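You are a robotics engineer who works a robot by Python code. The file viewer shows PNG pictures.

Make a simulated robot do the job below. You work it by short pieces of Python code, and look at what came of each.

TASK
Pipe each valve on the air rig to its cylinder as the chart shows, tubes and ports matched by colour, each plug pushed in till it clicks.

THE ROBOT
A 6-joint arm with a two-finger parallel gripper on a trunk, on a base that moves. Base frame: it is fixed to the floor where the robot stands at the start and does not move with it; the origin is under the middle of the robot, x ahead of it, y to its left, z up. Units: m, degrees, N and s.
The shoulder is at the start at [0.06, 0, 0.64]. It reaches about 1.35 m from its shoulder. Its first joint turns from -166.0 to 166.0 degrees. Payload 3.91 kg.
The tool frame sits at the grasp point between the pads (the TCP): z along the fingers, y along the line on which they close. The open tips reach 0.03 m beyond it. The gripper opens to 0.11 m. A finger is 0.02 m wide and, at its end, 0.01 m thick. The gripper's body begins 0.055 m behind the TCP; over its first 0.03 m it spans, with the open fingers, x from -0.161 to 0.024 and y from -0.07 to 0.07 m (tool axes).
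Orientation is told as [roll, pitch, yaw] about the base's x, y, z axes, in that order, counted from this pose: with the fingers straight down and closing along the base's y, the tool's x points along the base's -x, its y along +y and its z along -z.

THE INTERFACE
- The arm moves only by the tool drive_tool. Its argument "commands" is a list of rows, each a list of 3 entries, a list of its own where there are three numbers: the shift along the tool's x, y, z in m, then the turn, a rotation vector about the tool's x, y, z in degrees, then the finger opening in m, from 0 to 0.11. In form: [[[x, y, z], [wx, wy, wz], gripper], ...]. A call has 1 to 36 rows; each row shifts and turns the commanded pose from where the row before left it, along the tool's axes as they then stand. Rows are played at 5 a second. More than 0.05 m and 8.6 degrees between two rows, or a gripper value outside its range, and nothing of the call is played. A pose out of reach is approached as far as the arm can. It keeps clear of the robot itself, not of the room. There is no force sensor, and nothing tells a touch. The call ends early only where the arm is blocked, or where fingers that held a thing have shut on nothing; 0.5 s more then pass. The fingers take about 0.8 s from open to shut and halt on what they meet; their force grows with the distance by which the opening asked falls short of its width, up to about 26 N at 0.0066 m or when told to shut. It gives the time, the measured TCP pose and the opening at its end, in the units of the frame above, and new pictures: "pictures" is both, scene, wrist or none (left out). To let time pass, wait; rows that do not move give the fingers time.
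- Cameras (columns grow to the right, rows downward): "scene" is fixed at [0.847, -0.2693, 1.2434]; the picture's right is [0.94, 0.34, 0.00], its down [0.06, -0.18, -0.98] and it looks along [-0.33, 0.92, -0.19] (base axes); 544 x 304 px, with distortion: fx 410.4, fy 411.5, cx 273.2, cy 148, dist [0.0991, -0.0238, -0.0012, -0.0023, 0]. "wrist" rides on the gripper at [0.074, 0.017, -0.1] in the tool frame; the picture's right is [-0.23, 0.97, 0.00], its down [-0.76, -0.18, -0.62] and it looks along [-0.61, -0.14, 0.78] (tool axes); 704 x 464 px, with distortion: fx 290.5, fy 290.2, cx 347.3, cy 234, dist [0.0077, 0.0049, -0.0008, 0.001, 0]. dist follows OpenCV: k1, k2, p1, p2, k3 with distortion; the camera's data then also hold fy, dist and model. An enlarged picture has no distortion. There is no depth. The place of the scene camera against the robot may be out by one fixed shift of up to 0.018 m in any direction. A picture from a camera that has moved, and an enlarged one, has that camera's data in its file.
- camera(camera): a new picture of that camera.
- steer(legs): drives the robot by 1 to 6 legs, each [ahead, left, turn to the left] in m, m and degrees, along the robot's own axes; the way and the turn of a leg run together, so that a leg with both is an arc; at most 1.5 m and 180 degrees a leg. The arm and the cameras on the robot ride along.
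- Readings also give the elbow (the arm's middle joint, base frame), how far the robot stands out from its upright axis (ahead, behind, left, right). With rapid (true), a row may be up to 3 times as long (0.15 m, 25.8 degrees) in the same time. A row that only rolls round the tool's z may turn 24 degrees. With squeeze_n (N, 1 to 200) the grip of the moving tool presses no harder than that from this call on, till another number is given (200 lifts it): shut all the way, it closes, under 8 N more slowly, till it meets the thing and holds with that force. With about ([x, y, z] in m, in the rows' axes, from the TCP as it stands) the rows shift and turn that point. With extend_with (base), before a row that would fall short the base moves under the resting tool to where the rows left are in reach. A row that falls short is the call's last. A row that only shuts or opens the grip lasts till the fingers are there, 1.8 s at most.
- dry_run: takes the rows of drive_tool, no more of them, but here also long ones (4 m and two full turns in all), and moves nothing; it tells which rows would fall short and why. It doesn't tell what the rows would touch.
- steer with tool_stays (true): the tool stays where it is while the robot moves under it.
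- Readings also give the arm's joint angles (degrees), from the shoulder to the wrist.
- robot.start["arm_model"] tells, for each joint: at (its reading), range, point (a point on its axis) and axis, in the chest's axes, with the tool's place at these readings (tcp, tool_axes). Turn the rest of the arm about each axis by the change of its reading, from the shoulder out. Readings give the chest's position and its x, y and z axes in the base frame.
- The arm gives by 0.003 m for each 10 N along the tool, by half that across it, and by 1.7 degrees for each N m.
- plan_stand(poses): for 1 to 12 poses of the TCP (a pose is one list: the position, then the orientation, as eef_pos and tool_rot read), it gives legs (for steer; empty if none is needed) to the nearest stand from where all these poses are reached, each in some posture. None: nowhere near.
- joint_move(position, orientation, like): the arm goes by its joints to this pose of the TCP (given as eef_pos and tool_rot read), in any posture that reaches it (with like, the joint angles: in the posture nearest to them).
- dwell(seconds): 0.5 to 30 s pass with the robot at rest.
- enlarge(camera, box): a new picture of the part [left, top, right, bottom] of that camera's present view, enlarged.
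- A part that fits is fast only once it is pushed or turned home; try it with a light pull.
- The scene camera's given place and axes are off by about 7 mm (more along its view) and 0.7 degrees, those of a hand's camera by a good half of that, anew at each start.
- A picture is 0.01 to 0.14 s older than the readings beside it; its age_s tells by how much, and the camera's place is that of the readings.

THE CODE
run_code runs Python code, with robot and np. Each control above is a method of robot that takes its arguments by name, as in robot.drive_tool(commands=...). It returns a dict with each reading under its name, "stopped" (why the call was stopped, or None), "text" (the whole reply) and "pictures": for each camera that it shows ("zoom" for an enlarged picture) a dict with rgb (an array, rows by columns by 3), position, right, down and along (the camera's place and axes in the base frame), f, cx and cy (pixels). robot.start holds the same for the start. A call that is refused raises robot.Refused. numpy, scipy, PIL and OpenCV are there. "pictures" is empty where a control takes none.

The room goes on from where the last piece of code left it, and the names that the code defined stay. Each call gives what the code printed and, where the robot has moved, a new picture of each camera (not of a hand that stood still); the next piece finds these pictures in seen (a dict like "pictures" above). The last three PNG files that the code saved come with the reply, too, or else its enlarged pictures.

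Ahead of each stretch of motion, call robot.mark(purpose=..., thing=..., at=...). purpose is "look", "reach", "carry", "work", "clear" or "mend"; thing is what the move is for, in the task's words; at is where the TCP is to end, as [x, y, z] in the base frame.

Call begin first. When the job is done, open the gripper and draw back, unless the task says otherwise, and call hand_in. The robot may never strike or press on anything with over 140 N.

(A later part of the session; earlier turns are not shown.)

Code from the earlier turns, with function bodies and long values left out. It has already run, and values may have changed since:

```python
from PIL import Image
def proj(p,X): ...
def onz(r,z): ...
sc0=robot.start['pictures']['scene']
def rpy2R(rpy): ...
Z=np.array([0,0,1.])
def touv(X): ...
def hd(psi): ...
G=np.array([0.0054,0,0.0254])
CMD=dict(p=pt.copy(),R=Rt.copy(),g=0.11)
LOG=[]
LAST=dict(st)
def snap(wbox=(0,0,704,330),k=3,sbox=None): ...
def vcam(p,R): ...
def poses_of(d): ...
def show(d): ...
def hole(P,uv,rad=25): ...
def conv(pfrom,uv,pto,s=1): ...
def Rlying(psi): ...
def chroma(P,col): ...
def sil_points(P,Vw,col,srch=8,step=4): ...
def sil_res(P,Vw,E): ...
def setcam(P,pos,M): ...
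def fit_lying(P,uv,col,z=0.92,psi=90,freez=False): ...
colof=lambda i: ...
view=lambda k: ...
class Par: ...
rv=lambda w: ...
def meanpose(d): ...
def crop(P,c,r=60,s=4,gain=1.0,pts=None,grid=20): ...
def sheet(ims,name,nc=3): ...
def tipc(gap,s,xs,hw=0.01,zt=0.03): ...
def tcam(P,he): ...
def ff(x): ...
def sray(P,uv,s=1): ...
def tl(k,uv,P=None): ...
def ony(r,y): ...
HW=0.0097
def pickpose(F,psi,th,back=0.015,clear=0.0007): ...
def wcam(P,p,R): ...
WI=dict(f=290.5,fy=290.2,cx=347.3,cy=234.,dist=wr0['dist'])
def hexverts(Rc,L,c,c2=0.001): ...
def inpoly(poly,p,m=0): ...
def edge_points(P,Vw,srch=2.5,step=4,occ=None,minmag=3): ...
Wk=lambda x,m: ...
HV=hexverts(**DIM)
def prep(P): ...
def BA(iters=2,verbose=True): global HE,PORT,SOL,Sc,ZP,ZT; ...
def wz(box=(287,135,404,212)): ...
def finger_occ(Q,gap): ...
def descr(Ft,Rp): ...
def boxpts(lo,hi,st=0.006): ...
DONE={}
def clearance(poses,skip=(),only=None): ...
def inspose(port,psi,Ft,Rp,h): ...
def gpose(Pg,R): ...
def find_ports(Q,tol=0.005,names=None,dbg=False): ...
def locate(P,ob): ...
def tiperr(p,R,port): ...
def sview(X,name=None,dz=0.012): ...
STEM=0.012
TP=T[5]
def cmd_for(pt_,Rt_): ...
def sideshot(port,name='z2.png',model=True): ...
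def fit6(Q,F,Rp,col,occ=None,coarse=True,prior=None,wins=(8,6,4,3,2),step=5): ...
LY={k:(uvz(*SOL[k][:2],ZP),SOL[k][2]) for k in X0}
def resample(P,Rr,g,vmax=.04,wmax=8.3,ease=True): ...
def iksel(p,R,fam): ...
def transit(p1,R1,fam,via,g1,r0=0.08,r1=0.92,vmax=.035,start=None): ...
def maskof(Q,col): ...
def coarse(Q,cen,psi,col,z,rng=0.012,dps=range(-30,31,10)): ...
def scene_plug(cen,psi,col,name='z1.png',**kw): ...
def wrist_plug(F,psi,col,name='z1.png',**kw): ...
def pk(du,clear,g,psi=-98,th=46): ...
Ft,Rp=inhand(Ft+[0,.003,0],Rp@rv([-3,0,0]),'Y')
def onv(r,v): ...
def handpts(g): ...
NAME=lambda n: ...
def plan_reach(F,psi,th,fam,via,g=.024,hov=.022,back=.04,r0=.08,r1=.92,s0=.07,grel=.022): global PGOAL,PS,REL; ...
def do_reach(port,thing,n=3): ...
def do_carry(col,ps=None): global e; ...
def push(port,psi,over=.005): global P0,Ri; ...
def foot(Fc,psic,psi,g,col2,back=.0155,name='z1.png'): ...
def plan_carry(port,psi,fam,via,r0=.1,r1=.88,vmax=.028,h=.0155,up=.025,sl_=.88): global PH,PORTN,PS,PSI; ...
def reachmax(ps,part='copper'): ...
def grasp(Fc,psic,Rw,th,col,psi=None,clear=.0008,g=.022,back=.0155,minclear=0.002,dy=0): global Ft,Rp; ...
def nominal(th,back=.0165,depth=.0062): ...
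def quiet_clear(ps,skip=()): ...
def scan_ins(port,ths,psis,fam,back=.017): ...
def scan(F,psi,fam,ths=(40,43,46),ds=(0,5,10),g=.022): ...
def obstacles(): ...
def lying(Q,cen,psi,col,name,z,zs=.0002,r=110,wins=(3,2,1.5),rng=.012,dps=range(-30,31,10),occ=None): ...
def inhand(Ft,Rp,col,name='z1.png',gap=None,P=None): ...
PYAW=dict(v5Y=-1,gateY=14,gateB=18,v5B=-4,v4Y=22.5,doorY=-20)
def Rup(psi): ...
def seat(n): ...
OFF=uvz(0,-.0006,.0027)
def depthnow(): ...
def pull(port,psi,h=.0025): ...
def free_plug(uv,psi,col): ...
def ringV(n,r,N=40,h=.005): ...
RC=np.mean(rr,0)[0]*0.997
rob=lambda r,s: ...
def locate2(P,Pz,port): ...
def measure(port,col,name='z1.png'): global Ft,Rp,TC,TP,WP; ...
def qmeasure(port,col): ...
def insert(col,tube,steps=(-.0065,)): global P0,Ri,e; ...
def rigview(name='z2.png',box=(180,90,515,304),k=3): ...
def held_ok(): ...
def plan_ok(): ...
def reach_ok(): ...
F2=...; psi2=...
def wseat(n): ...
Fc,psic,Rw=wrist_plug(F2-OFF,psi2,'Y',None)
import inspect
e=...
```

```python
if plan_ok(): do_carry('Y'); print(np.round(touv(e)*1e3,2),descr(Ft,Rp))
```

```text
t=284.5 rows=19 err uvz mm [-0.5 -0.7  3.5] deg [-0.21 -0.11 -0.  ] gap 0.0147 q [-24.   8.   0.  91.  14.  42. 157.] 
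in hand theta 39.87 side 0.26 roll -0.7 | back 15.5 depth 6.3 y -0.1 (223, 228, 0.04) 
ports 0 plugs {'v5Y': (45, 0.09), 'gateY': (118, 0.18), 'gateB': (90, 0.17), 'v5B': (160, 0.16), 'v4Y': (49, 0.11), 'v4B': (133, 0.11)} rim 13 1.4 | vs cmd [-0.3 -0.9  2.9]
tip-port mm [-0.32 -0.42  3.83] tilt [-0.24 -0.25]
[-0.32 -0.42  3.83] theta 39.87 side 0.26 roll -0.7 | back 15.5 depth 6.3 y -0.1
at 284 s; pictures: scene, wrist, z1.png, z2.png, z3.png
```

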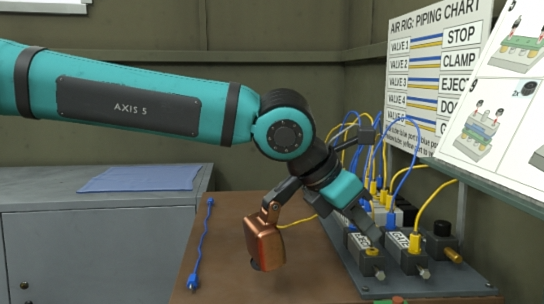

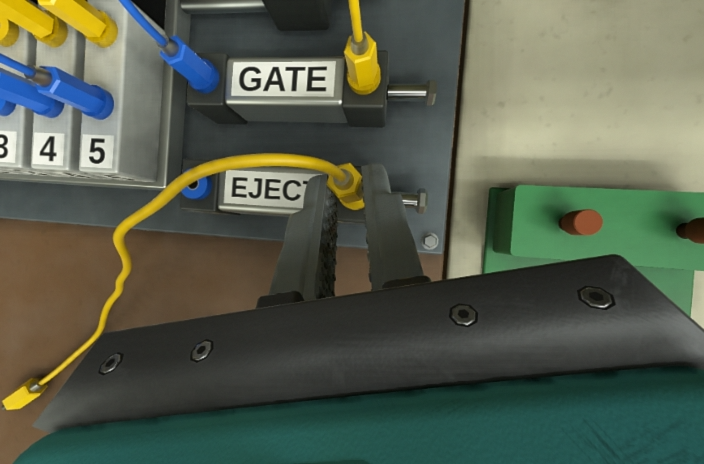

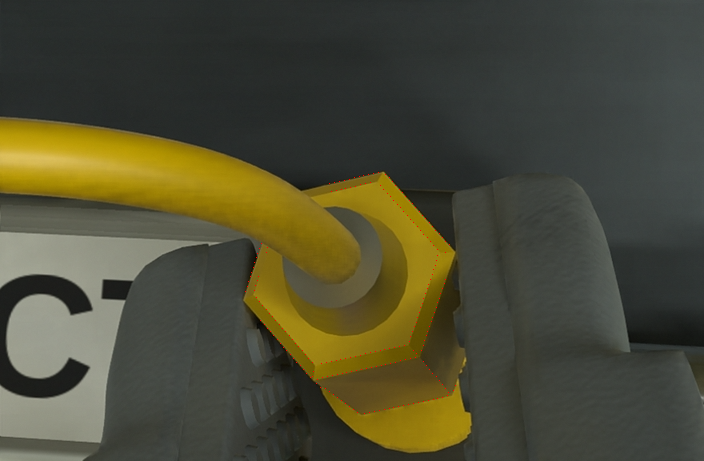

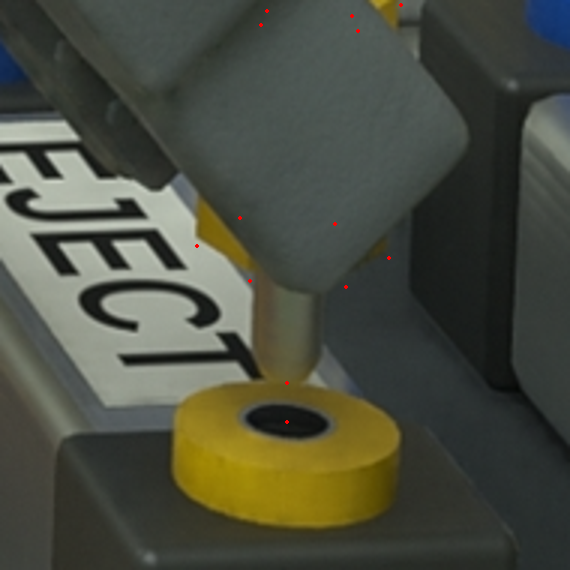

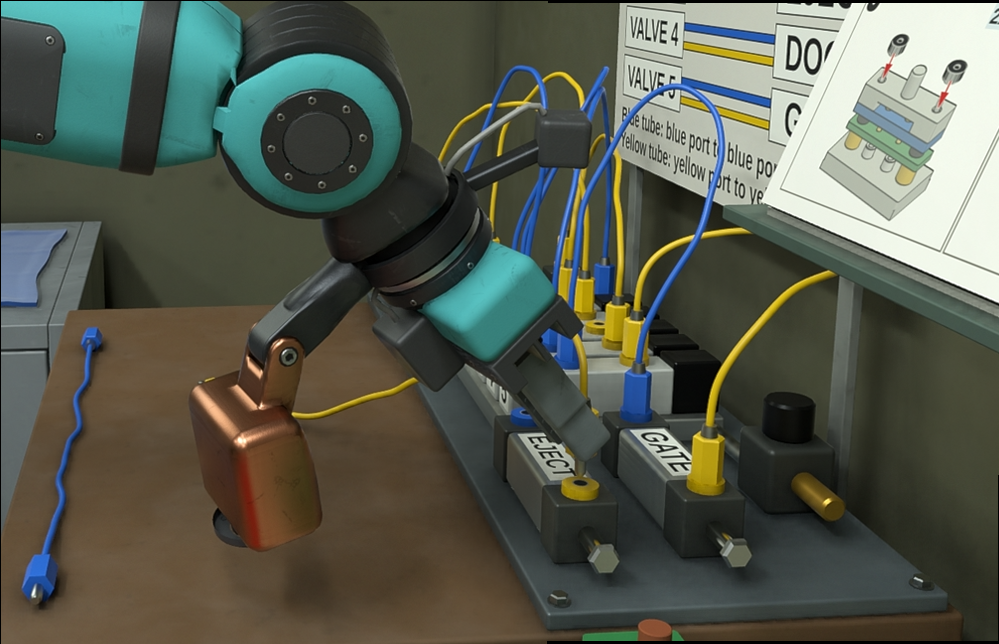

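```python
ok=insert('Y',2,(-.0075,)); print(ok); rigview('z3.png')
```

```text
t=285.8 rows=5 err uvz mm [-2.   0.   9.9] deg [ 0.11 -0.86  0.07] gap 0.0147 q [-24.   8.   0.  94.  16.  40. 156.] 
  cmd -7.5 tip [  0.34   0.08 -13.16] theta 40.05 side 0.22 roll -0.7 | back 15.5 depth 6.3 y -0.1
t=286.3 rows=1 err uvz mm [0.4 0.7 0.1] deg [-0.06 -0.18 -0.13] gap 0.0147 q [-24.   8.   0.  93.  16.  40. 156.] 
in hand theta 40.08 side 0.24 roll -0.7 | back 15.5 depth 6.3 y -0.1 (225, 228, 0.04) 
ports 0 plugs {'gateY': (139, 0.21), 'gateB': (100, 0.17), 'v5B': (194, 0.17), 'v4B': (38, 0.28)} rim 26 1.1 | vs cmd [ 0.7 -0.8 -0.9]
tip-port mm [  0.29   0.07 -13.3 ] tilt [-0.15  0.14]
seated and holds
True
at 286 s; pictures: scene, wrist, z1.png, z2.png, z3.png
```

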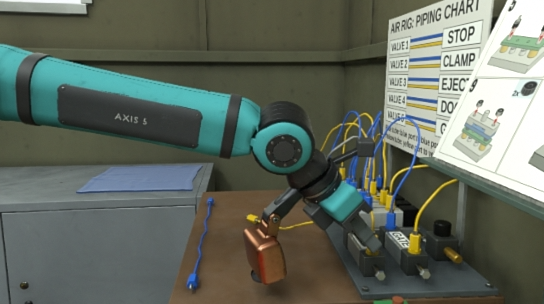

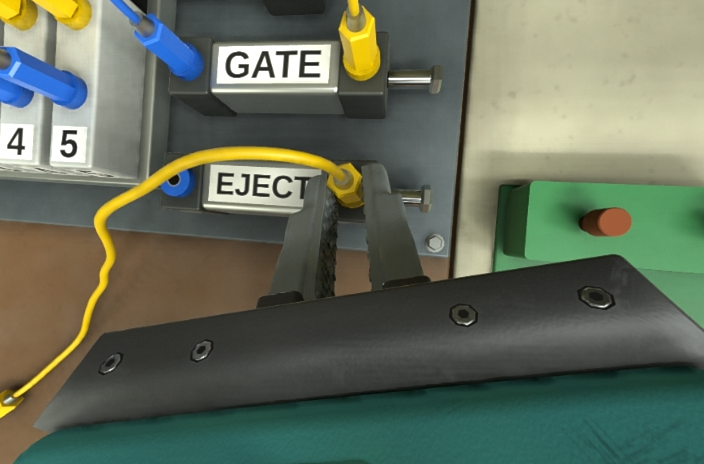

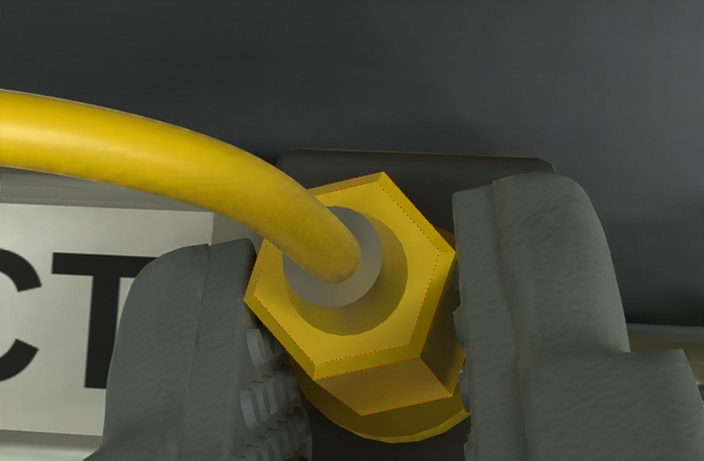

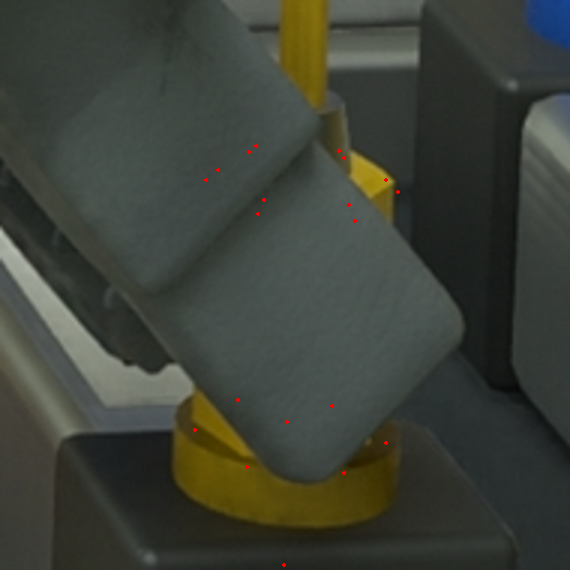

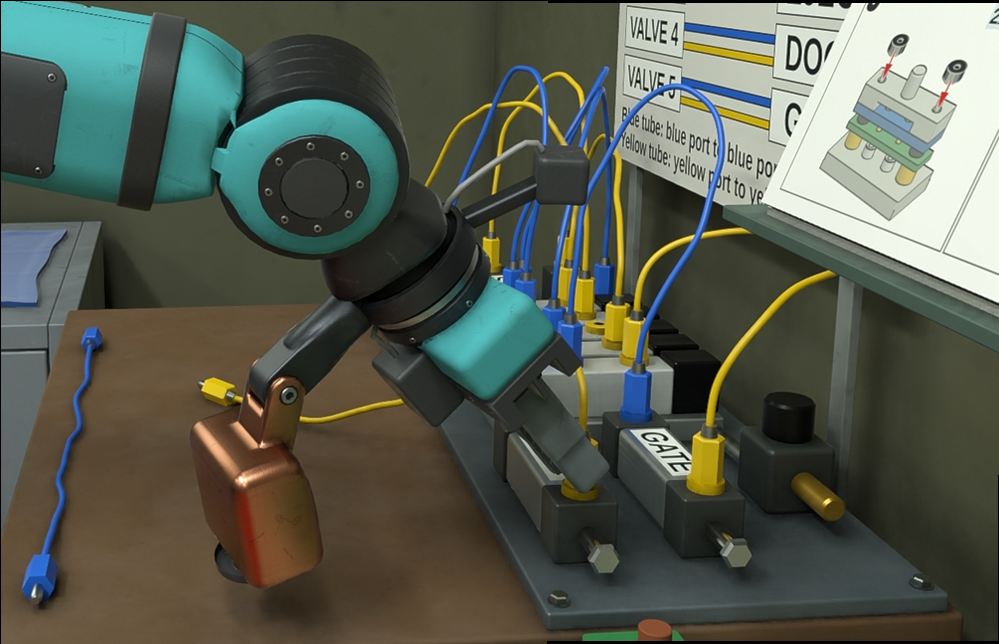

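```python
LY.pop((2,'f'),None)
cen=onz(sray(sc0,(252,217)),ZP); print(touv(cen))
F2,psi2,_=scene_plug(cen,125,'Y','z3.png'); print(touv(F2),psi2)
scan(F2,psi2,-1,ths=(38,40,43),ds=(0,5,10))
```

```text
[0.7049 0.2807 0.9223]
plug [0.699  0.2784 0.9223] psi 127.5 pitch 0.2 roll -0.2 (80, 80, 0.06) tries 1
[0.699  0.2784 0.9223] 127.5070564565033
38 128 [  88.   46.   99. -120.] finger:0(table) cam:16(table)
38 123 [  90.   47.   95. -117.] finger:0(table) cam:16(table)
38 118 [  92.   49.   92. -115.] finger:0(table) cam:16(table)
40 128 [  88.   44.   98. -120.] finger:0(table) cam:21(table)
40 123 [  89.   46.   95. -117.] finger:0(table) cam:21(table)
40 118 [  91.   47.   91. -114.] finger:0(table) cam:21(table)
43 128 [  87.   42.   97. -119.] finger:0(table)
43 123 [  89.   43.   93. -116.] finger:0(table)
43 118 [  91.   45.   90. -113.] finger:0(table)
at 286 s; pictures: z3.png
```

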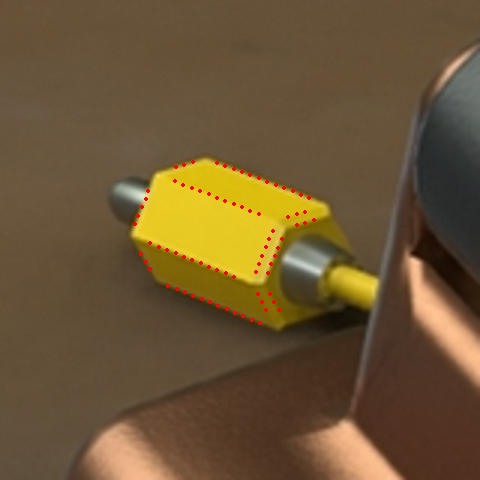

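```python
ims=[]
for n in ['v5Y','v4Y','v2Y','gateY','gateB','v5B']:
    Q=sview(PORT[n]); c=proj(Q,PORT[n]+Z*.003)[0]
    im=Image.fromarray(Q['rgb']).crop((int(c[0])-45,int(c[1])-35,int(c[0])+45,int(c[1])+35)).resize((450,350),Image.BICUBIC)
    ims.append(im)
sheet(ims,'z1.png',3)
sheet([seat(n) for n in ['v5Y','v4Y','v2Y','gateY','gateB','v5B']],'z2.png',3)
print({k:np.round(touv(v),4) for k,v in PORT.items()})
```

```text
v5Y seat mm [ 0.06 -0.02  0.34] (90, 97, 0.11)
v4Y seat mm [ 0.06 -0.02  0.62] (71, 78, 0.15)
v2Y seat mm [-0.02  0.01  0.39] (69, 70, 0.07)
gateY seat mm [ 0.06 -0.03 -0.34] (149, 151, 0.09)
gateB seat mm [-0.02  0.01 -0.38] (108, 109, 0.18)
v5B seat mm [ 0.04 -0.01 -0.62] (50, 60, 0.1)
{'clampY': array([0.8888, 0.456 , 0.9648]), 'stopY': array([0.9568, 0.455 , 0.9648]), 'doorY': array([1.0248, 0.4541, 0.9648]), 'clampB': array([0.8874, 0.354 , 0.9648]), 'stopB': array([0.9555, 0.3531, 0.9648]), 'doorB': array([1.0235, 0.3522, 0.9648]), 'v1B': array([0.9307, 0.2944, 0.9789]), 'v2B': array([0.9302, 0.2593, 0.9789]), 'v3B': array([0.9298, 0.2244, 0.9789]), 'v4B': array([0.9293, 0.1893, 0.9789]), 'v5B': array([0.9288, 0.1543, 0.9789]), 'v1Y': array([0.9747, 0.2938, 0.9789]), 'v2Y': array([0.9742, 0.2588, 0.9789]), 'v3Y': array([0.9738, 0.2238, 0.9789]), 'v4Y': array([0.9734, 0.1888, 0.9789]), 'v5Y': array([0.9729, 0.1539, 0.9789]), 'ejectB': array([0.8841, 0.0959, 0.9648]), 'gateB': array([0.9521, 0.095 , 0.9648]), 'ejectY': array([ 0.8827, -0.0061,  0.9648]), 'gateY': array([ 0.9508, -0.007 ,  0.9648])}
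at 286 s; pictures: z1.png, z2.png
```

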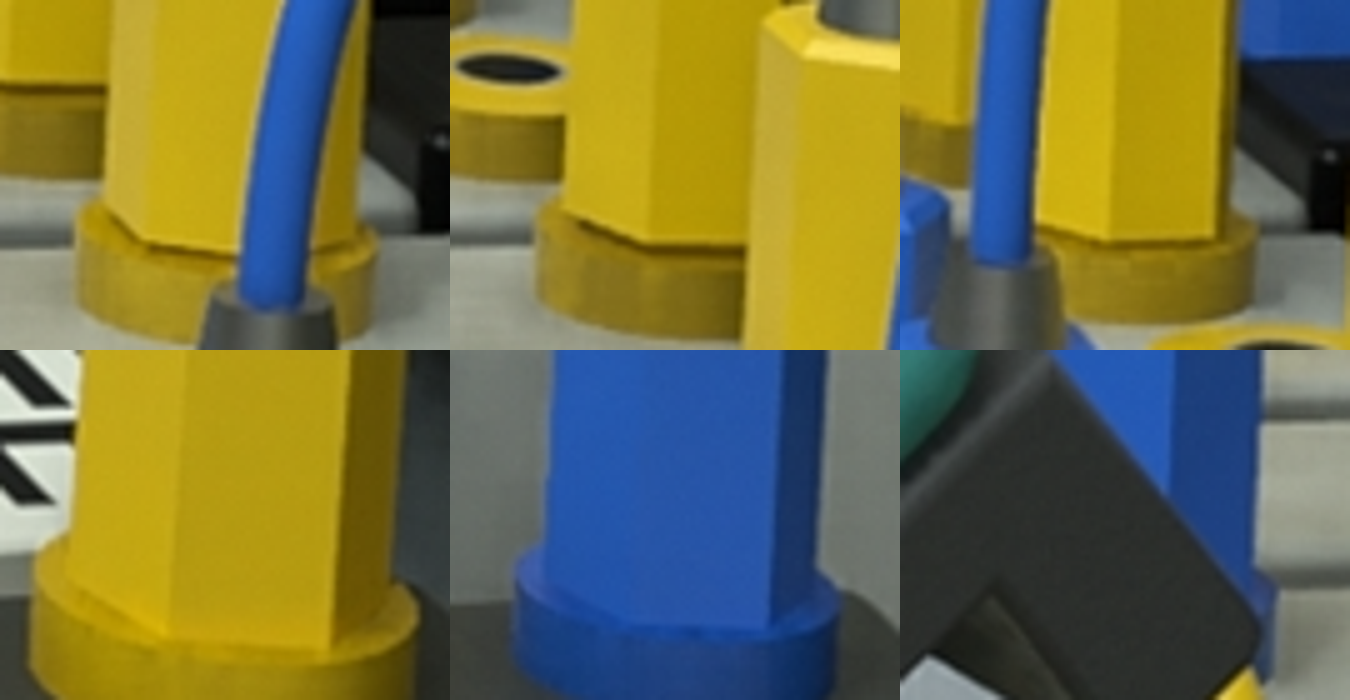

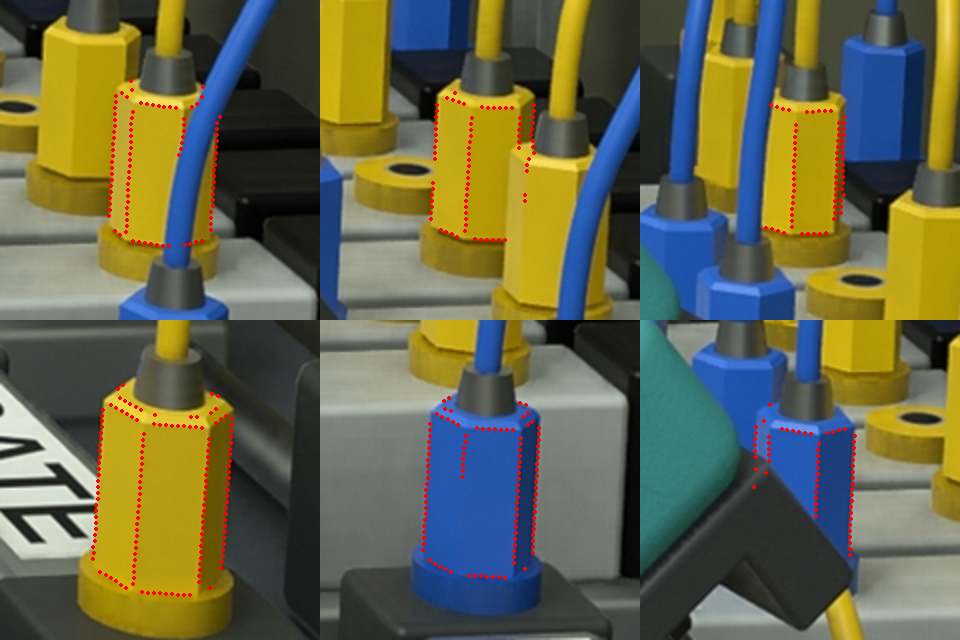

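```python
print(RC,STEM,HW,ZT,G,np.round(HV*1e3,2)[[0,1,6,7,12,13]],len(HV))
ims=[]
for n in ['v3Y','v5Y','v4Y','v2Y','v1Y','gateY','gateB','clampY','doorB']:
    Q=sview(PORT[n]); c=proj(Q,PORT[n])[0]
    a=np.radians(np.arange(0,360,15));ring=np.stack([np.cos(a),np.sin(a),0*a],1)*RC
    pts=np.vstack([proj(Q,PORT[n]+ring),proj(Q,PORT[n]+ring-Z*.006)])
    ims.append(crop(Q,c,45,4,1,pts,grid=0))
sheet(ims,'z1.png',3)
```

```text
0.009259486494500013 0.012 0.0097 0.02887578110037275 [0.0054 0.     0.0254] [[  0.     8.08   0.  ]
 [ -7.     4.04   0.  ]
 [  0.     8.08 -23.  ]
 [ -7.     4.04 -23.  ]
 [  0.     7.05 -24.  ]
 [ -6.11   3.53 -24.  ]] 18
at 286 s; pictures: z1.png
```

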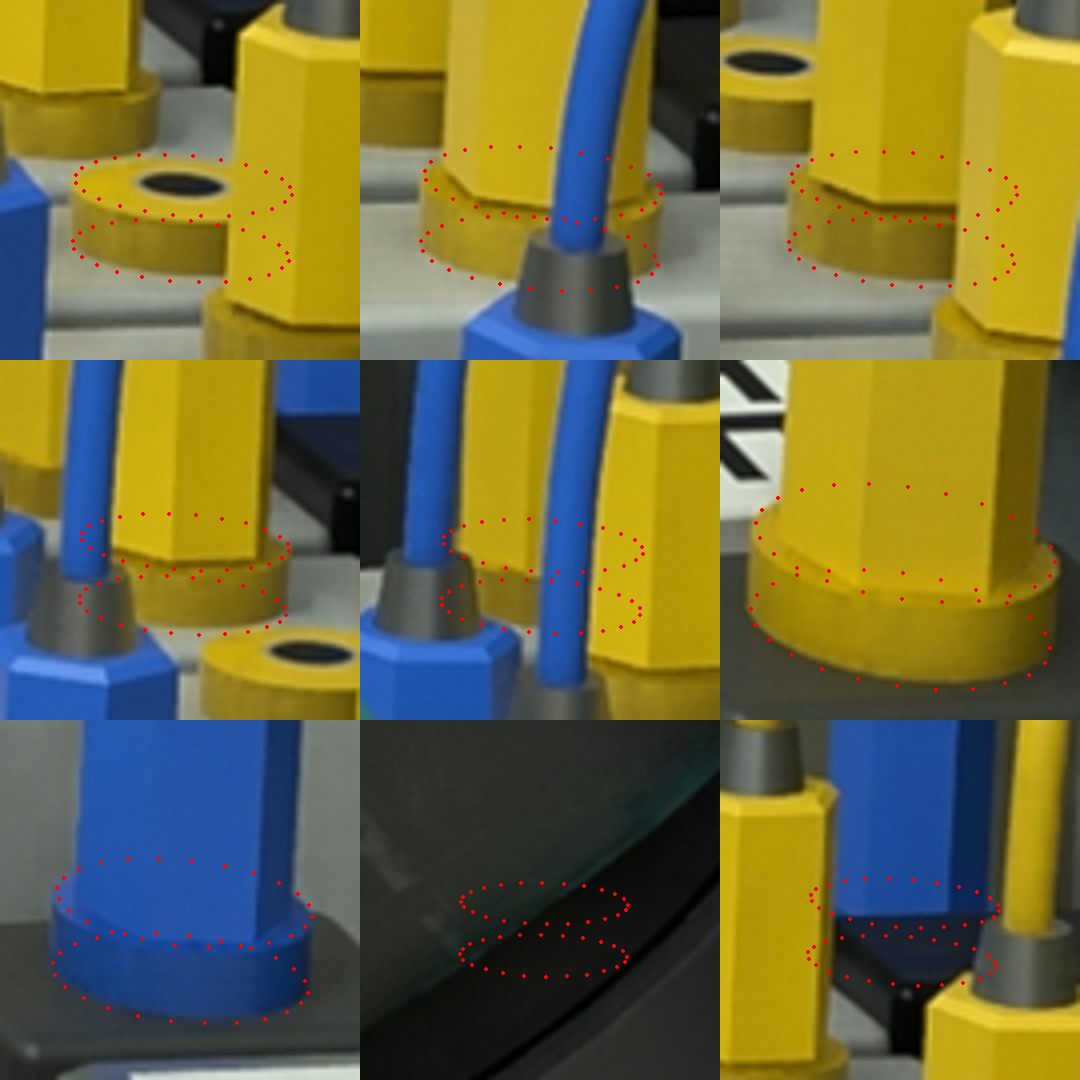

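```python
sheet([seat(n) for n in ['v1Y','doorB','v1B','v2B','v4B','stopB','clampB','clampY','stopY']],'z2.png',3)
for n in ['v5Y','v4Y','v2Y']:
    scan_ins(n,(30,39),(-8,0,8),1)
    scan_ins(n,(30,39),(0,),-1)
print([ (j['range']) for j in robot.start['arm_model']['joints']] if 'joints' in robot.start['arm_model'] else robot.start['arm_model'])
```

```text
v1Y seat mm [-0.04  0.01 -0.38] (47, 61, 0.14)
doorB seat mm [ 0.   -0.   -0.25] (69, 73, 0.12)
v1B seat mm [ 0.06 -0.02 -0.25] (27, 44, 0.4)
v2B seat mm [ 0.04 -0.01  0.3 ] (53, 72, 0.17)
v4B seat mm [-0.01  0.   -0.34] (33, 55, 0.28)
stopB seat mm [-0.   0.   3.8] (19, 31, 0.33)
clampB seat mm [-0.    0.    2.14] (4, 6, 0.17)
clampY seat mm [ 0.01 -0.    1.73] (7, 10, 0.46)
stopY seat mm [ 0.01 -0.    0.69] (32, 33, 0.07)
v5Y 30 -8 [ 69. -12.  60. 205.] finger:6(v4Y)
v5Y 30 0 [ 70.  -7.  58. 195.] finger:6(v4Y)
v5Y 30 8 [ 70.  -2.  58. 184.] finger:6(v4Y)
v5Y 39 -8 [ 76. -19.  49. 210.] finger:6(v4Y)
v5Y 39 0 [ 77. -11.  46. 198.] finger:6(v4Y)
v5Y 39 8 [ 77.  -3.  45. 185.] finger:6(v4Y)
v5Y 30 0 [  70.   -7.   58. -165.] finger:6(v4Y)
v5Y 39 0 [  77.  -11.   46. -162.] finger:6(v4Y)
v4Y 30 -8 [ 67. -13.  61. 208.] finger:6(v5Y)
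v4Y 30 0 [ 68.  -9.  59. 198.] finger:6(v5Y)
v4Y 30 8 [ 69.  -3.  58. 187.] finger:6(v5Y)
v4Y 39 -8 [ 74. -20.  50. 213.] finger:6(v5Y)
v4Y 39 0 [ 75. -13.  47. 201.] finger:6(v5Y)
v4Y 39 8 [ 76.  -5.  45. 188.] finger:6(v5Y)
v4Y 30 0 [  68.   -9.   59. -162.] finger:6(v5Y)
v4Y 39 0 [  75.  -13.   47. -159.] finger:6(v5Y)
v2Y 30 -8 [ 63. -15.  64. 212.] finger:6(v1Y)
v2Y 30 0 [ 65. -11.  61. 202.] finger:6(v1Y)
v2Y 30 8 [ 65.  -6.  60. 192.] finger:6(v1Y)
v2Y 39 -8 [ 70. -23.  53. 218.] finger:6(v1Y)
v2Y 39 0 [ 72. -17.  49. 207.] finger:6(v1Y)
v2Y 39 8 [ 73.  -9.  47. 195.] finger:6(v1Y)
v2Y 30 0 [  65.  -11.   61. -158.] finger:6(v1Y)
v2Y 39 0 [  72.  -17.   49. -153.] finger:6(v1Y)
{'at': [-76.87, 0.48, 0.0, 76.52, 0.05, 102.82, 76.94], 'range': [[-164.0, 164.0], [-84.0, 118.0], [0.0, 0.0], [2.0, 147.0], [-164.0, 164.0], [-115.0, 115.0], [-172.0, 172.0]], 'point': [[-0.0007, -0.001, -0.1494], [-0.0009, -0.0013, 0.0006], [-0.0008, -0.0002, 0.1784], [0.0099, 0.0475, 0.5931], [0.0462, 0.2033, 0.6779], [0.1284, 0.5563, 0.7624], [0.1285, 0.5566, 0.6924]], 'axis': [[0.0014, 0.002, -1.0], [-0.9739, 0.2271, -0.0009], [0.0, 0.0, 0.0], [-0.9739, 0.2271, -0.0009], [0.2209, 0.9485, 0.2271], [-0.9739, 0.2269, 0.0], [0.0012, 0.0051, -1.0]], 'slides': [False, False, False, False, False, False, False], 'tcp': [0.1286, 0.5573, 0.5574], 'tool_axes': [[-1.0, 0.0009, -0.0012], [0.0009, 1.0, 0.0051], [0.0012, 0.0051, -1.0]]}
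at 286 s; pictures: z2.png
```

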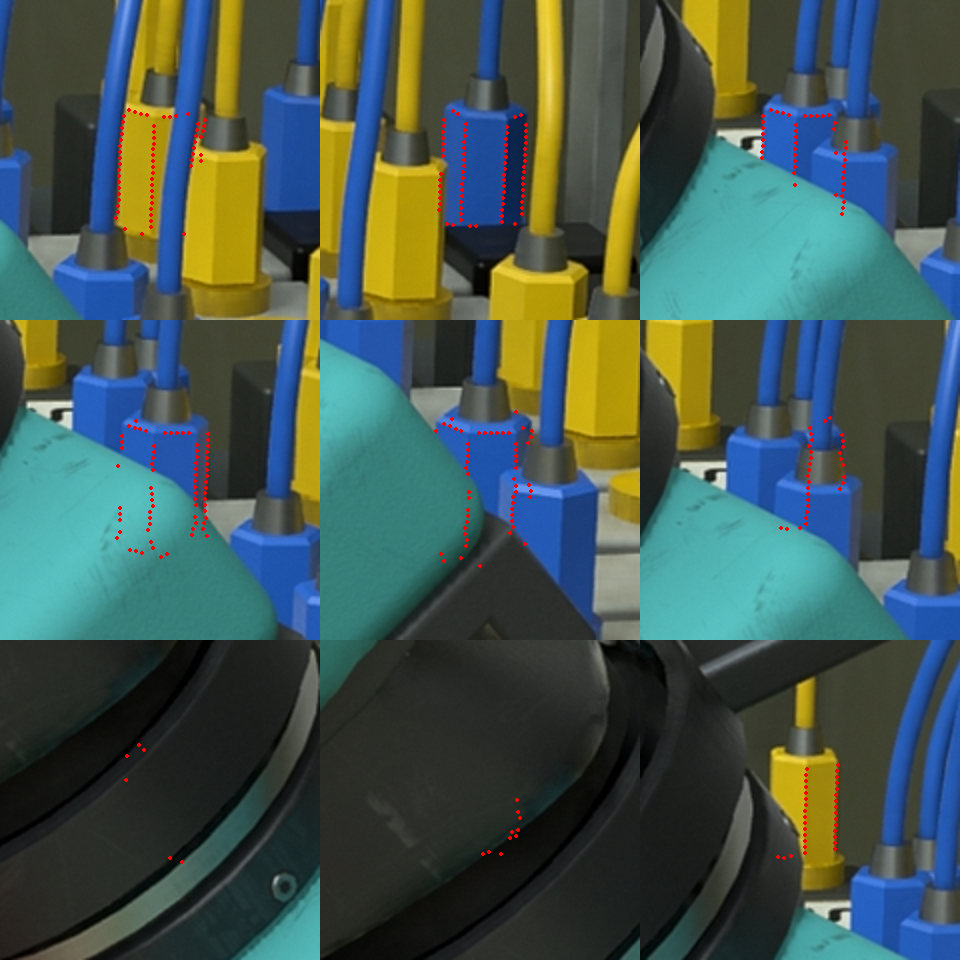

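```python
for L in LOG:
    r=L['r'];p=np.array(r['eef_pos']);R=rpy2R(r['tool_rot']);g=p+R@G;gc=L['cp']+L['cR']@G
    n=min(PORT,key=lambda n:np.linalg.norm((PORT[n]-g)[:2]))
    if np.linalg.norm((PORT[n]-g)[:2])<.01 and g[2]-PORT[n][2]<.04:
        print('%6.1f %7s cmd %.1f read %.1f  err %.1f gap %.4f'%(r['time'],n,(gc-PORT[n])[2]*1e3,(g-PORT[n])[2]*1e3,(g-gc)[2]*1e3,r['finger_gap']))
ims=[]
for n in ['stopY','doorY','v2B']:
    Q=sview(PORT[n]); c=proj(Q,PORT[n]+Z*.01)[0]
    a=np.radians(np.arange(0,360,15));ring=np.stack([np.cos(a),np.sin(a),0*a],1)*RC
    ims.append(crop(Q,c,50,4,1,proj(Q,PORT[n]+ring),grid=0))
sheet(ims,'z1.png',3)
```

```text
15.5     v5Y cmd 26.7 read 29.3  err 2.6 gap 0.0144
  16.7     v5Y cmd 10.4 read 18.5  err 8.1 gap 0.0144
  17.3     v5Y cmd 7.4 read 15.0  err 7.6 gap 0.0144
  17.9     v5Y cmd 13.4 read 14.9  err 1.4 gap 0.0144
  36.8   gateY cmd 29.7 read 32.7  err 3.0 gap 0.0145
  38.3   gateY cmd 6.8 read 14.1  err 7.2 gap 0.0145
  38.9   gateY cmd 13.8 read 14.1  err 0.2 gap 0.0145
  49.6   gateB cmd 29.8 read 33.9  err 4.1 gap 0.0148
  50.3   gateB cmd 25.7 read 29.0  err 3.3 gap 0.0148
  51.7   gateB cmd 7.2 read 13.9  err 6.8 gap 0.0148
  52.5   gateB cmd 14.2 read 13.7  err -0.4 gap 0.0148
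  67.4     v5B cmd 29.4 read 33.4  err 4.1 gap 0.0144
  68.8     v5B cmd 8.7 read 14.4  err 5.6 gap 0.0144
  69.3     v5B cmd 15.7 read 14.3  err -1.4 gap 0.0144
  84.5     v4Y cmd 29.4 read 32.1  err 2.7 gap 0.0145
  86.0     v4Y cmd 8.9 read 16.6  err 7.6 gap 0.0145
  86.7     v4Y cmd 15.9 read 16.3  err 0.4 gap 0.0145
 101.6   doorY cmd 28.2 read 29.3  err 1.1 gap 0.0147
 103.2   doorY cmd 7.9 read 14.7  err 6.8 gap 0.0147
 103.8   doorY cmd 14.9 read 14.7  err -0.2 gap 0.0147
 118.0     v4B cmd 27.8 read 31.2  err 3.3 gap 0.0148
 118.8     v4B cmd 20.6 read 24.1  err 3.5 gap 0.0148
 119.5     v4B cmd 16.6 read 20.8  err 4.2 gap 0.0148
 120.0     v4B cmd 13.6 read 19.7  err 6.1 gap 0.0148
 120.4     v4B cmd 10.6 read 18.7  err 8.0 gap 0.0148
 121.1     v4B cmd 7.6 read 14.6  err 7.0 gap 0.0148
 121.7     v4B cmd 5.1 read 14.6  err 9.5 gap 0.0148
 122.2     v4B cmd 15.1 read 14.7  err -0.5 gap 0.0148
 138.1   doorB cmd 31.1 read 33.3  err 2.2 gap 0.0147
 139.4   doorB cmd 12.8 read 20.3  err 7.6 gap 0.0147
 139.7   doorB cmd 11.8 read 20.1  err 8.3 gap 0.0147
 140.3   doorB cmd 8.8 read 16.9  err 8.2 gap 0.0147
 140.8   doorB cmd 18.3 read 17.0  err -1.3 gap 0.0147
 156.2     v1Y cmd 28.4 read 31.8  err 3.3 gap 0.0142
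 157.8     v1Y cmd 7.7 read 15.1  err 7.5 gap 0.0142
 158.2     v1Y cmd 5.2 read 14.9  err 9.7 gap 0.0142
 158.7     v1Y cmd 15.2 read 14.9  err -0.3 gap 0.0142
 174.1   stopY cmd 29.2 read 32.9  err 3.7 gap 0.0145
 175.5   stopY cmd 9.4 read 17.2  err 7.9 gap 0.0145
 175.8   stopY cmd 8.4 read 17.0  err 8.7 gap 0.0145
 176.4   stopY cmd 7.4 read 15.9  err 8.6 gap 0.0145
 176.9   stopY cmd 5.4 read 15.9  err 10.5 gap 0.0145
 177.4   stopY cmd 15.4 read 16.0  err 0.6 gap 0.0145
 189.0   stopB cmd 27.7 read 30.2  err 2.4 gap 0.0149
 190.5   stopB cmd 4.8 read 14.1  err 9.3 gap 0.0149
 191.1   stopB cmd 14.8 read 14.1  err -0.8 gap 0.0149
 205.8     v1B cmd 30.9 read 33.6  err 2.7 gap 0.0145
 207.2     v1B cmd 8.0 read 16.8  err 8.8 gap 0.0145
 207.8     v1B cmd 18.0 read 16.8  err -1.3 gap 0.0145
 221.5  clampY cmd 28.9 read 32.6  err 3.7 gap 0.0146
 222.8  clampY cmd 5.9 read 16.4  err 10.5 gap 0.0146
 223.4  clampY cmd 15.9 read 16.5  err 0.6 gap 0.0146
 237.7     v2Y cmd 28.9 read 30.7  err 1.8 gap 0.0144
 239.1     v2Y cmd 6.8 read 15.5  err 8.7 gap 0.0144
 239.9     v2Y cmd 16.8 read 15.5  err -1.3 gap 0.0144
 254.8  clampB cmd 28.2 read 31.3  err 3.1 gap 0.0146
 256.1  clampB cmd 4.5 read 14.5  err 10.0 gap 0.0146
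 256.6  clampB cmd 14.5 read 14.5  err 0.1 gap 0.0146
 271.4     v2B cmd 28.6 read 30.9  err 2.3 gap 0.0147
 272.8     v2B cmd 6.0 read 13.5  err 7.5 gap 0.0147
 273.4     v2B cmd 16.0 read 13.5  err -2.4 gap 0.0147
 284.5  ejectY cmd 28.3 read 31.8  err 3.5 gap 0.0147
 285.8  ejectY cmd 5.0 read 15.2  err 10.2 gap 0.0147
 286.3  ejectY cmd 15.0 read 15.2  err 0.2 gap 0.0147
at 286 s; pictures: z1.png
```

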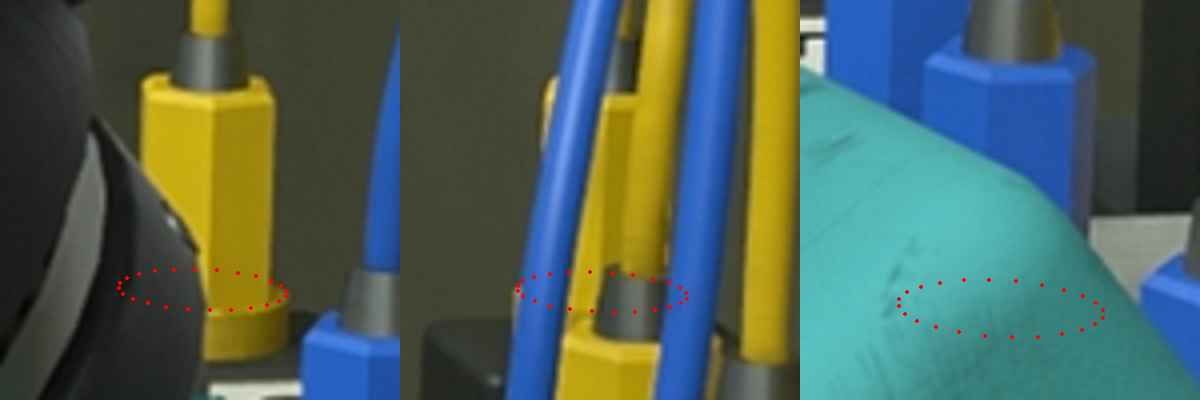

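```python
scan_ins('v3Y',(40,43,46,50),(0,-4),-1)
scan_ins('v2B',(43,46,50),(0,),-1)
scan_ins('v5Y',(46,50),(0,),-1)
TH=42;s=psi2
Fg=F2-hd(psi2)*.0155+hd(s)*.015
plan_reach(Fg,s,TH,-1,[(.3,.76,.04,1.05),(.6,.70,.17,1.045),(.9,.705,.26,.975)],g=.026,grel=.022,back=.045,s0=.08,r0=.1)
reachmax(PS);print(reach_ok())
for p,R,g in PS: print(np.round(touv(p+R@G),3),np.round(touv(R[:,2]),2),np.round(touv(R[:,0]),2))
```

```text
v3Y 40 0 [  74.  -16.   47. -155.] finger:6(v4Y)
v3Y 40 -4 [  74.  -19.   49. -149.] finger:6(v4Y)
v3Y 43 0 [  77.  -18.   43. -153.] finger:6(v4Y)
v3Y 43 -4 [  76.  -22.   45. -147.] finger:6(v4Y)
v3Y 46 0 [  79.  -21.   39. -150.] finger:6(valves)
v3Y 46 -4 [  78.  -25.   41. -144.] finger:6(valves)
v3Y 50 0 [  81.  -26.   34. -146.] finger:4(v4B) copper:12(table)
v3Y 50 -4 [  81.  -31.   37. -139.] finger:4(v2B) copper:12(table)
v2B 43 0 [  81.  -22.   43. -148.] finger:6(valves)
v2B 46 0 [  83.  -25.   40. -145.] finger:6(valves)
v2B 50 0 [  85.  -30.   35. -140.] finger:5(valves) copper:12(table)
v5Y 46 0 [  82.  -16.   37. -158.] finger:6(valves)
v5Y 50 0 [  84.  -20.   32. -154.] finger:4(v5B) copper:12(table)
joints ok [ -37.    1.    0.   83.   15.   42. -118.] [-23.  18.   0.  94.  43. 101. 156.] max step [1. 3. 0. 2. 1. 3. 8.]
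clear mm: {'finger': (4.0, 'ejectY', 0), 'body': (71.0, 'table', 37), 'copper': (34.8, 'tray', 0), 'cam': (47.7, 'table', 37), 'wrist': (76.4, 'valves', 37)}
clear mm: {'finger': (0.5, 'table', 0), 'body': (49.0, 'table', 0), 'copper': (159.3, 'table', 0), 'cam': (25.7, 'table', 0), 'wrist': (57.7, 'valves', 0)}
38 rows; every row is in reach
copper max u at [0.8772 0.1208 1.1418]
True
[ 0.874 -0.009  0.991] [ 0.62  0.16 -0.77] [0.75 0.18 0.64]
[ 0.85  -0.012  1.016] [ 0.62  0.16 -0.77] [0.75 0.18 0.64]
[ 0.822 -0.003  1.031] [ 0.6   0.17 -0.78] [0.73 0.27 0.63]
[0.805 0.006 1.038] [ 0.58  0.19 -0.79] [0.69 0.41 0.6 ]
[0.793 0.013 1.043] [ 0.55  0.21 -0.81] [0.63 0.53 0.57]
[0.783 0.02  1.046] [ 0.52  0.23 -0.82] [0.55 0.64 0.53]
[0.774 0.027 1.048] [ 0.49  0.25 -0.83] [0.46 0.74 0.5 ]
[0.767 0.033 1.049] [ 0.47  0.27 -0.84] [0.35 0.82 0.46]
[0.76 0.04 1.05] [ 0.44  0.29 -0.85] [0.23 0.88 0.42]
[0.754 0.047 1.05 ] [ 0.41  0.31 -0.86] [0.1  0.92 0.38]
[0.748 0.054 1.05 ] [ 0.38  0.33 -0.86] [-0.04  0.94  0.35]
[0.742 0.063 1.05 ] [ 0.34  0.35 -0.87] [-0.17  0.94  0.31]
[0.737 0.071 1.05 ] [ 0.31  0.37 -0.87] [-0.31  0.91  0.27]
[0.731 0.081 1.049] [ 0.28  0.39 -0.88] [-0.44  0.87  0.24]
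[0.726 0.09  1.049] [ 0.25  0.4  -0.88] [-0.56  0.8   0.21]
[0.721 0.1   1.049] [ 0.22  0.42 -0.88] [-0.67  0.72  0.18]
[0.716 0.11  1.048] [ 0.18  0.44 -0.88] [-0.77  0.62  0.14]
[0.712 0.12  1.048] [ 0.15  0.45 -0.88] [-0.86  0.5   0.11]
[0.708 0.13  1.048] [ 0.12  0.47 -0.88] [-0.92  0.38  0.08]
[0.705 0.139 1.047] [ 0.09  0.48 -0.87] [-0.97  0.25  0.04]
[0.703 0.149 1.047] [ 0.05  0.5  -0.87] [-0.99  0.11  0.  ]
[0.701 0.157 1.046] [ 0.02  0.51 -0.86] [-1.   -0.03 -0.04]
[0.7   0.165 1.045] [-0.01  0.52 -0.85] [-0.98 -0.16 -0.08]
[0.7   0.172 1.045] [-0.05  0.53 -0.85] [-0.95 -0.29 -0.13]
[0.7   0.18  1.043] [-0.08  0.54 -0.84] [-0.89 -0.41 -0.18]
[0.7   0.187 1.041] [-0.11  0.55 -0.83] [-0.82 -0.52 -0.23]
[0.7   0.195 1.038] [-0.15  0.56 -0.82] [-0.73 -0.62 -0.29]
[0.701 0.202 1.035] [-0.18  0.57 -0.8 ] [-0.63 -0.7  -0.35]
[0.701 0.209 1.03 ] [-0.21  0.57 -0.79] [-0.51 -0.75 -0.41]
[0.701 0.216 1.026] [-0.25  0.58 -0.78] [-0.39 -0.79 -0.46]
[0.702 0.223 1.02 ] [-0.28  0.58 -0.76] [-0.27 -0.81 -0.52]
[0.702 0.23  1.015] [-0.31  0.59 -0.75] [-0.14 -0.81 -0.58]
[0.702 0.236 1.009] [-0.34  0.59 -0.73] [-0.01 -0.78 -0.62]
[0.703 0.242 1.003] [-0.37  0.59 -0.72] [ 0.12 -0.73 -0.67]
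[0.703 0.248 0.996] [-0.41  0.59 -0.7 ] [ 0.24 -0.67 -0.7 ]
[0.704 0.255 0.985] [-0.44  0.59 -0.68] [ 0.35 -0.58 -0.73]
[0.707 0.265 0.958] [-0.45  0.59 -0.67] [ 0.41 -0.53 -0.74]
[0.708 0.267 0.941] [-0.45  0.59 -0.67] [ 0.41 -0.53 -0.74]
at 286 s; pictures: scene, wrist
```

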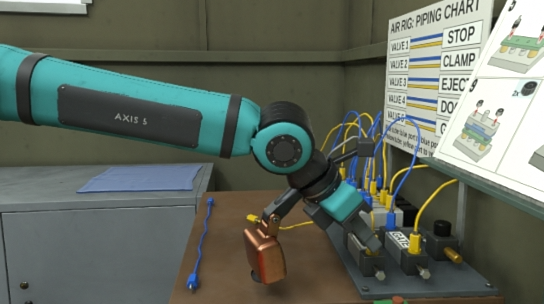

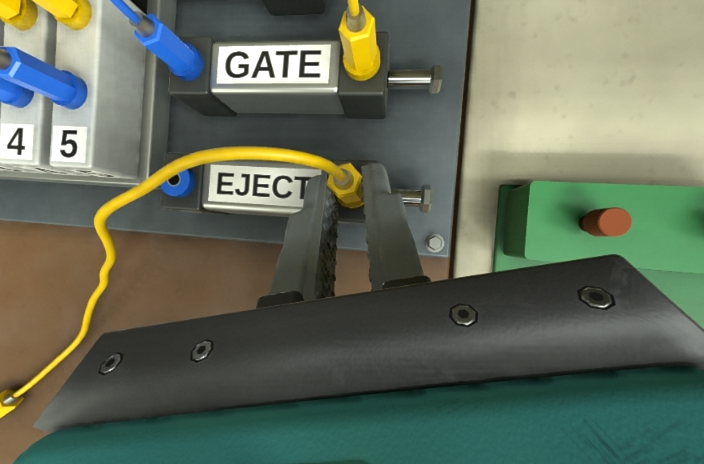

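```python
if reach_ok():
    do_reach('ejectY','free plug of the yellow EJECT tube',n=3)
    Fc,psic,Rw=wrist_plug(F2-OFF,psi2,'Y'); rigview('z3.png')
    sheet([seat(n) for n in ['ejectY','v2B','v1B','clampB']],'z2.png',4)
```

```text
t=287.8 rows=5 err uvz mm [-0.6 -0.1  3. ] deg [ 0.12 -0.16 -0.11] gap 0.0214 q [-23.   2.   0.  94.  16.  46. 152.] 
t=296.0 rows=35 err uvz mm [-0.6  1.6  3.2] deg [ 0.   -0.17 -0.26] gap 0.0258 q [ -37.   18.    0.   86.   43.   98. -118.] 
plug [0.6991 0.2781 0.9198] psi 127.4 pitch 0.2 roll 0.1 (396, 398, 0.06) tries 1
ejectY seat mm [ 0.01 -0.   -0.34] (132, 138, 0.09)
v2B seat mm [ 0.03 -0.01  0.25] (89, 89, 0.08)
v1B seat mm [ 0.05 -0.01 -0.28] (46, 60, 0.16)
clampB seat mm [ 0.02 -0.   -0.34] (43, 47, 0.12)
at 296 s; pictures: scene, wrist, z1.png, z3.png, z2.png
```

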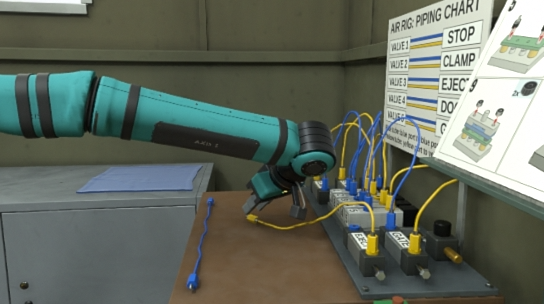

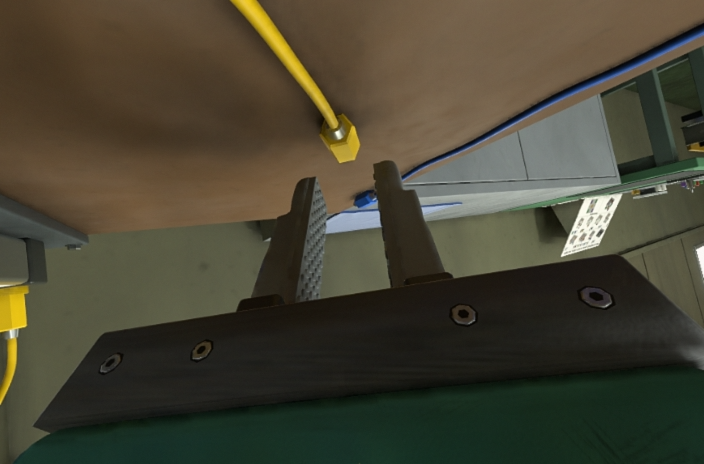

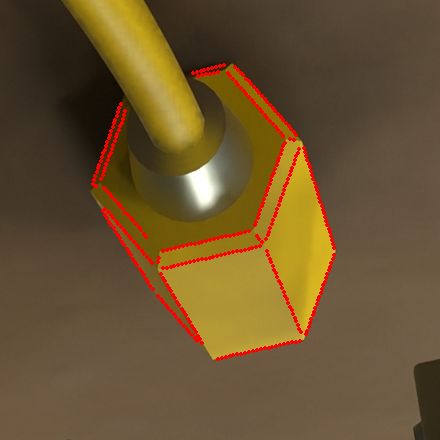

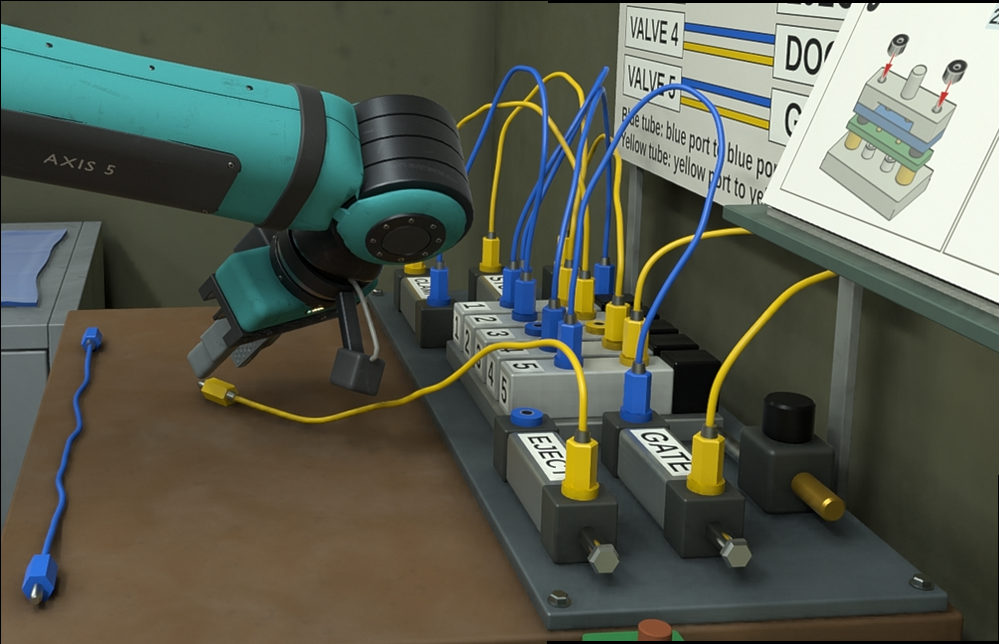

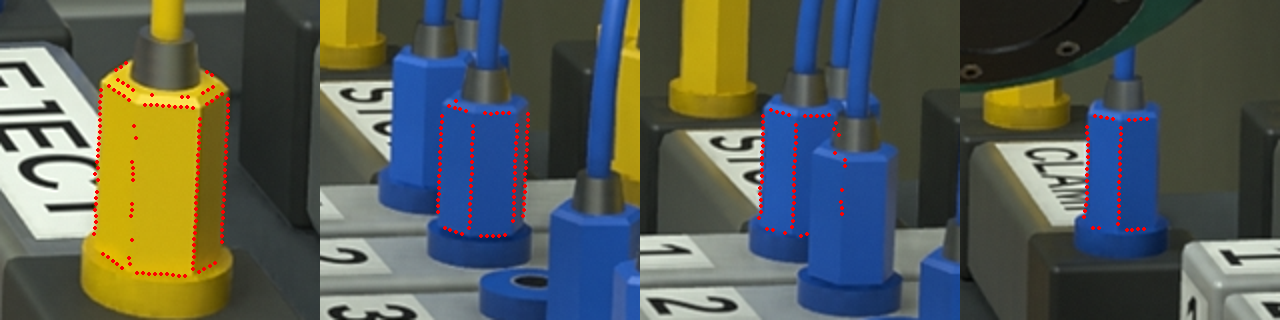

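```python
if grasp(Fc,psic,Rw,42,'Y',g=.026):
    print('held',held_ok(),LAST['finger_gap'],descr(Ft,Rp))
    plan_carry('v3Y',-1,-1,[(.2,.725,.26,.985),(.6,.86,.226,1.038)],r0=.06,r1=.62,up=.016)
    print(plan_ok());reachmax(PS)
    for p,R,g in PS: print(np.round(touv(p+R@G),3),'tip',np.round(touv(p+OFF+R@(Ft+Rp[:,2]*STEM)),3),np.round(touv(R[:,2]),2),np.round(touv(R[:,0]),2))
```

```text
clear mm: {'finger': (3.8, 'table', 0), 'body': (52.3, 'table', 0), 'copper': (162.6, 'table', 0), 'cam': (29.1, 'table', 0), 'wrist': (60.6, 'valves', 0)}
t=297.6 rows=5 err uvz mm [ 0.2 -0.5  2.5] deg [ 0.08 -0.11 -0.02] gap 0.0151 q [ -37.   18.    0.   88.   42.   97. -119.] 
in hand theta 42.21 side -0.15 roll 0.3 | back 15.8 depth 4.7 y -0.1 (215, 227, 0.07) 
held True 0.0151 theta 42.21 side -0.15 roll 0.3 | back 15.8 depth 4.7 y -0.1
joints ok [ -47.    9.    0.   74.  -21.   46. -153.] [ -37.   20.    0.   87.   43.   99. -117.] max step [1. 3. 0. 3. 5. 6. 3.]
clear mm: {'finger': (9.0, 'v4Y', 19), 'body': (52.0, 'v2B', 19), 'copper': (53.2, 'table', 19), 'cam': (39.9, 'table', 0), 'wrist': (69.4, 'valves', 0)}
clear mm: {'finger': (5.2, 'v4Y', 0), 'body': (40.1, 'v2B', 0), 'copper': (37.7, 'table', 0), 'cam': (95.1, 'chart', 0), 'wrist': (87.0, 'v2B', 0)}
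20 rows; q end [ -43.   20.    0.   76.  -19.   44. -152.]
True
copper max u at [0.8207 0.2558 0.9863]
[0.709 0.265 0.933] tip [0.693 0.287 0.935] [-0.45  0.59 -0.67] [ 0.41 -0.53 -0.74]
[0.714 0.264 0.96 ] tip [0.698 0.285 0.96 ] [-0.42  0.57 -0.7 ] [ 0.44 -0.55 -0.71]
[0.72  0.262 0.975] tip [0.703 0.282 0.972] [-0.35  0.51 -0.79] [ 0.54 -0.57 -0.61]
[0.725 0.26  0.984] tip [0.708 0.28  0.978] [-0.26  0.45 -0.85] [ 0.63 -0.59 -0.5 ]
[0.731 0.258 0.992] tip [0.715 0.276 0.983] [-0.17  0.39 -0.91] [ 0.71 -0.59 -0.38]
[0.74  0.255 1.   ] tip [0.725 0.271 0.988] [-0.07  0.32 -0.94] [ 0.77 -0.58 -0.26]
[0.751 0.251 1.007] tip [0.737 0.266 0.992] [ 0.03  0.26 -0.96] [ 0.83 -0.55 -0.13]
[0.763 0.247 1.014] tip [0.751 0.26  0.996] [ 0.13  0.2  -0.97] [ 0.86 -0.51  0.01]
[0.777 0.242 1.02 ] tip [0.766 0.253 1.   ] [ 0.23  0.15 -0.96] [ 0.88 -0.45  0.14]
[0.792 0.238 1.025] tip [0.782 0.247 1.004] [ 0.32  0.1  -0.94] [ 0.89 -0.38  0.26]
[0.806 0.234 1.03 ] tip [0.8   0.241 1.007] [ 0.42  0.06 -0.91] [ 0.87 -0.3   0.38]
[0.821 0.231 1.034] tip [0.817 0.235 1.01 ] [ 0.51  0.03 -0.86] [ 0.84 -0.21  0.49]
[0.836 0.228 1.036] tip [0.834 0.23  1.012] [ 0.59  0.   -0.81] [ 0.8  -0.12  0.59]
[0.858 0.226 1.038] tip [0.859 0.226 1.013] [ 0.67 -0.01 -0.75] [ 0.75 -0.02  0.67]
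[0.886 0.225 1.037] tip [0.887 0.225 1.012] [ 0.67 -0.01 -0.74] [ 0.74 -0.01  0.67]
[0.914 0.225 1.035] tip [0.915 0.224 1.01 ] [ 0.67 -0.01 -0.74] [ 0.74 -0.01  0.67]
[0.942 0.225 1.032] tip [0.942 0.224 1.007] [ 0.67 -0.01 -0.74] [ 0.74 -0.01  0.67]
[0.967 0.224 1.027] tip [0.967 0.224 1.002] [ 0.67 -0.01 -0.74] [ 0.74 -0.01  0.67]
[0.973 0.224 1.014] tip [0.974 0.224 0.989] [ 0.67 -0.01 -0.74] [ 0.74 -0.01  0.67]
[0.973 0.224 1.007] tip [0.974 0.224 0.982] [ 0.67 -0.01 -0.74] [ 0.74 -0.01  0.67]
at 298 s; pictures: scene, wrist, z1.png
```

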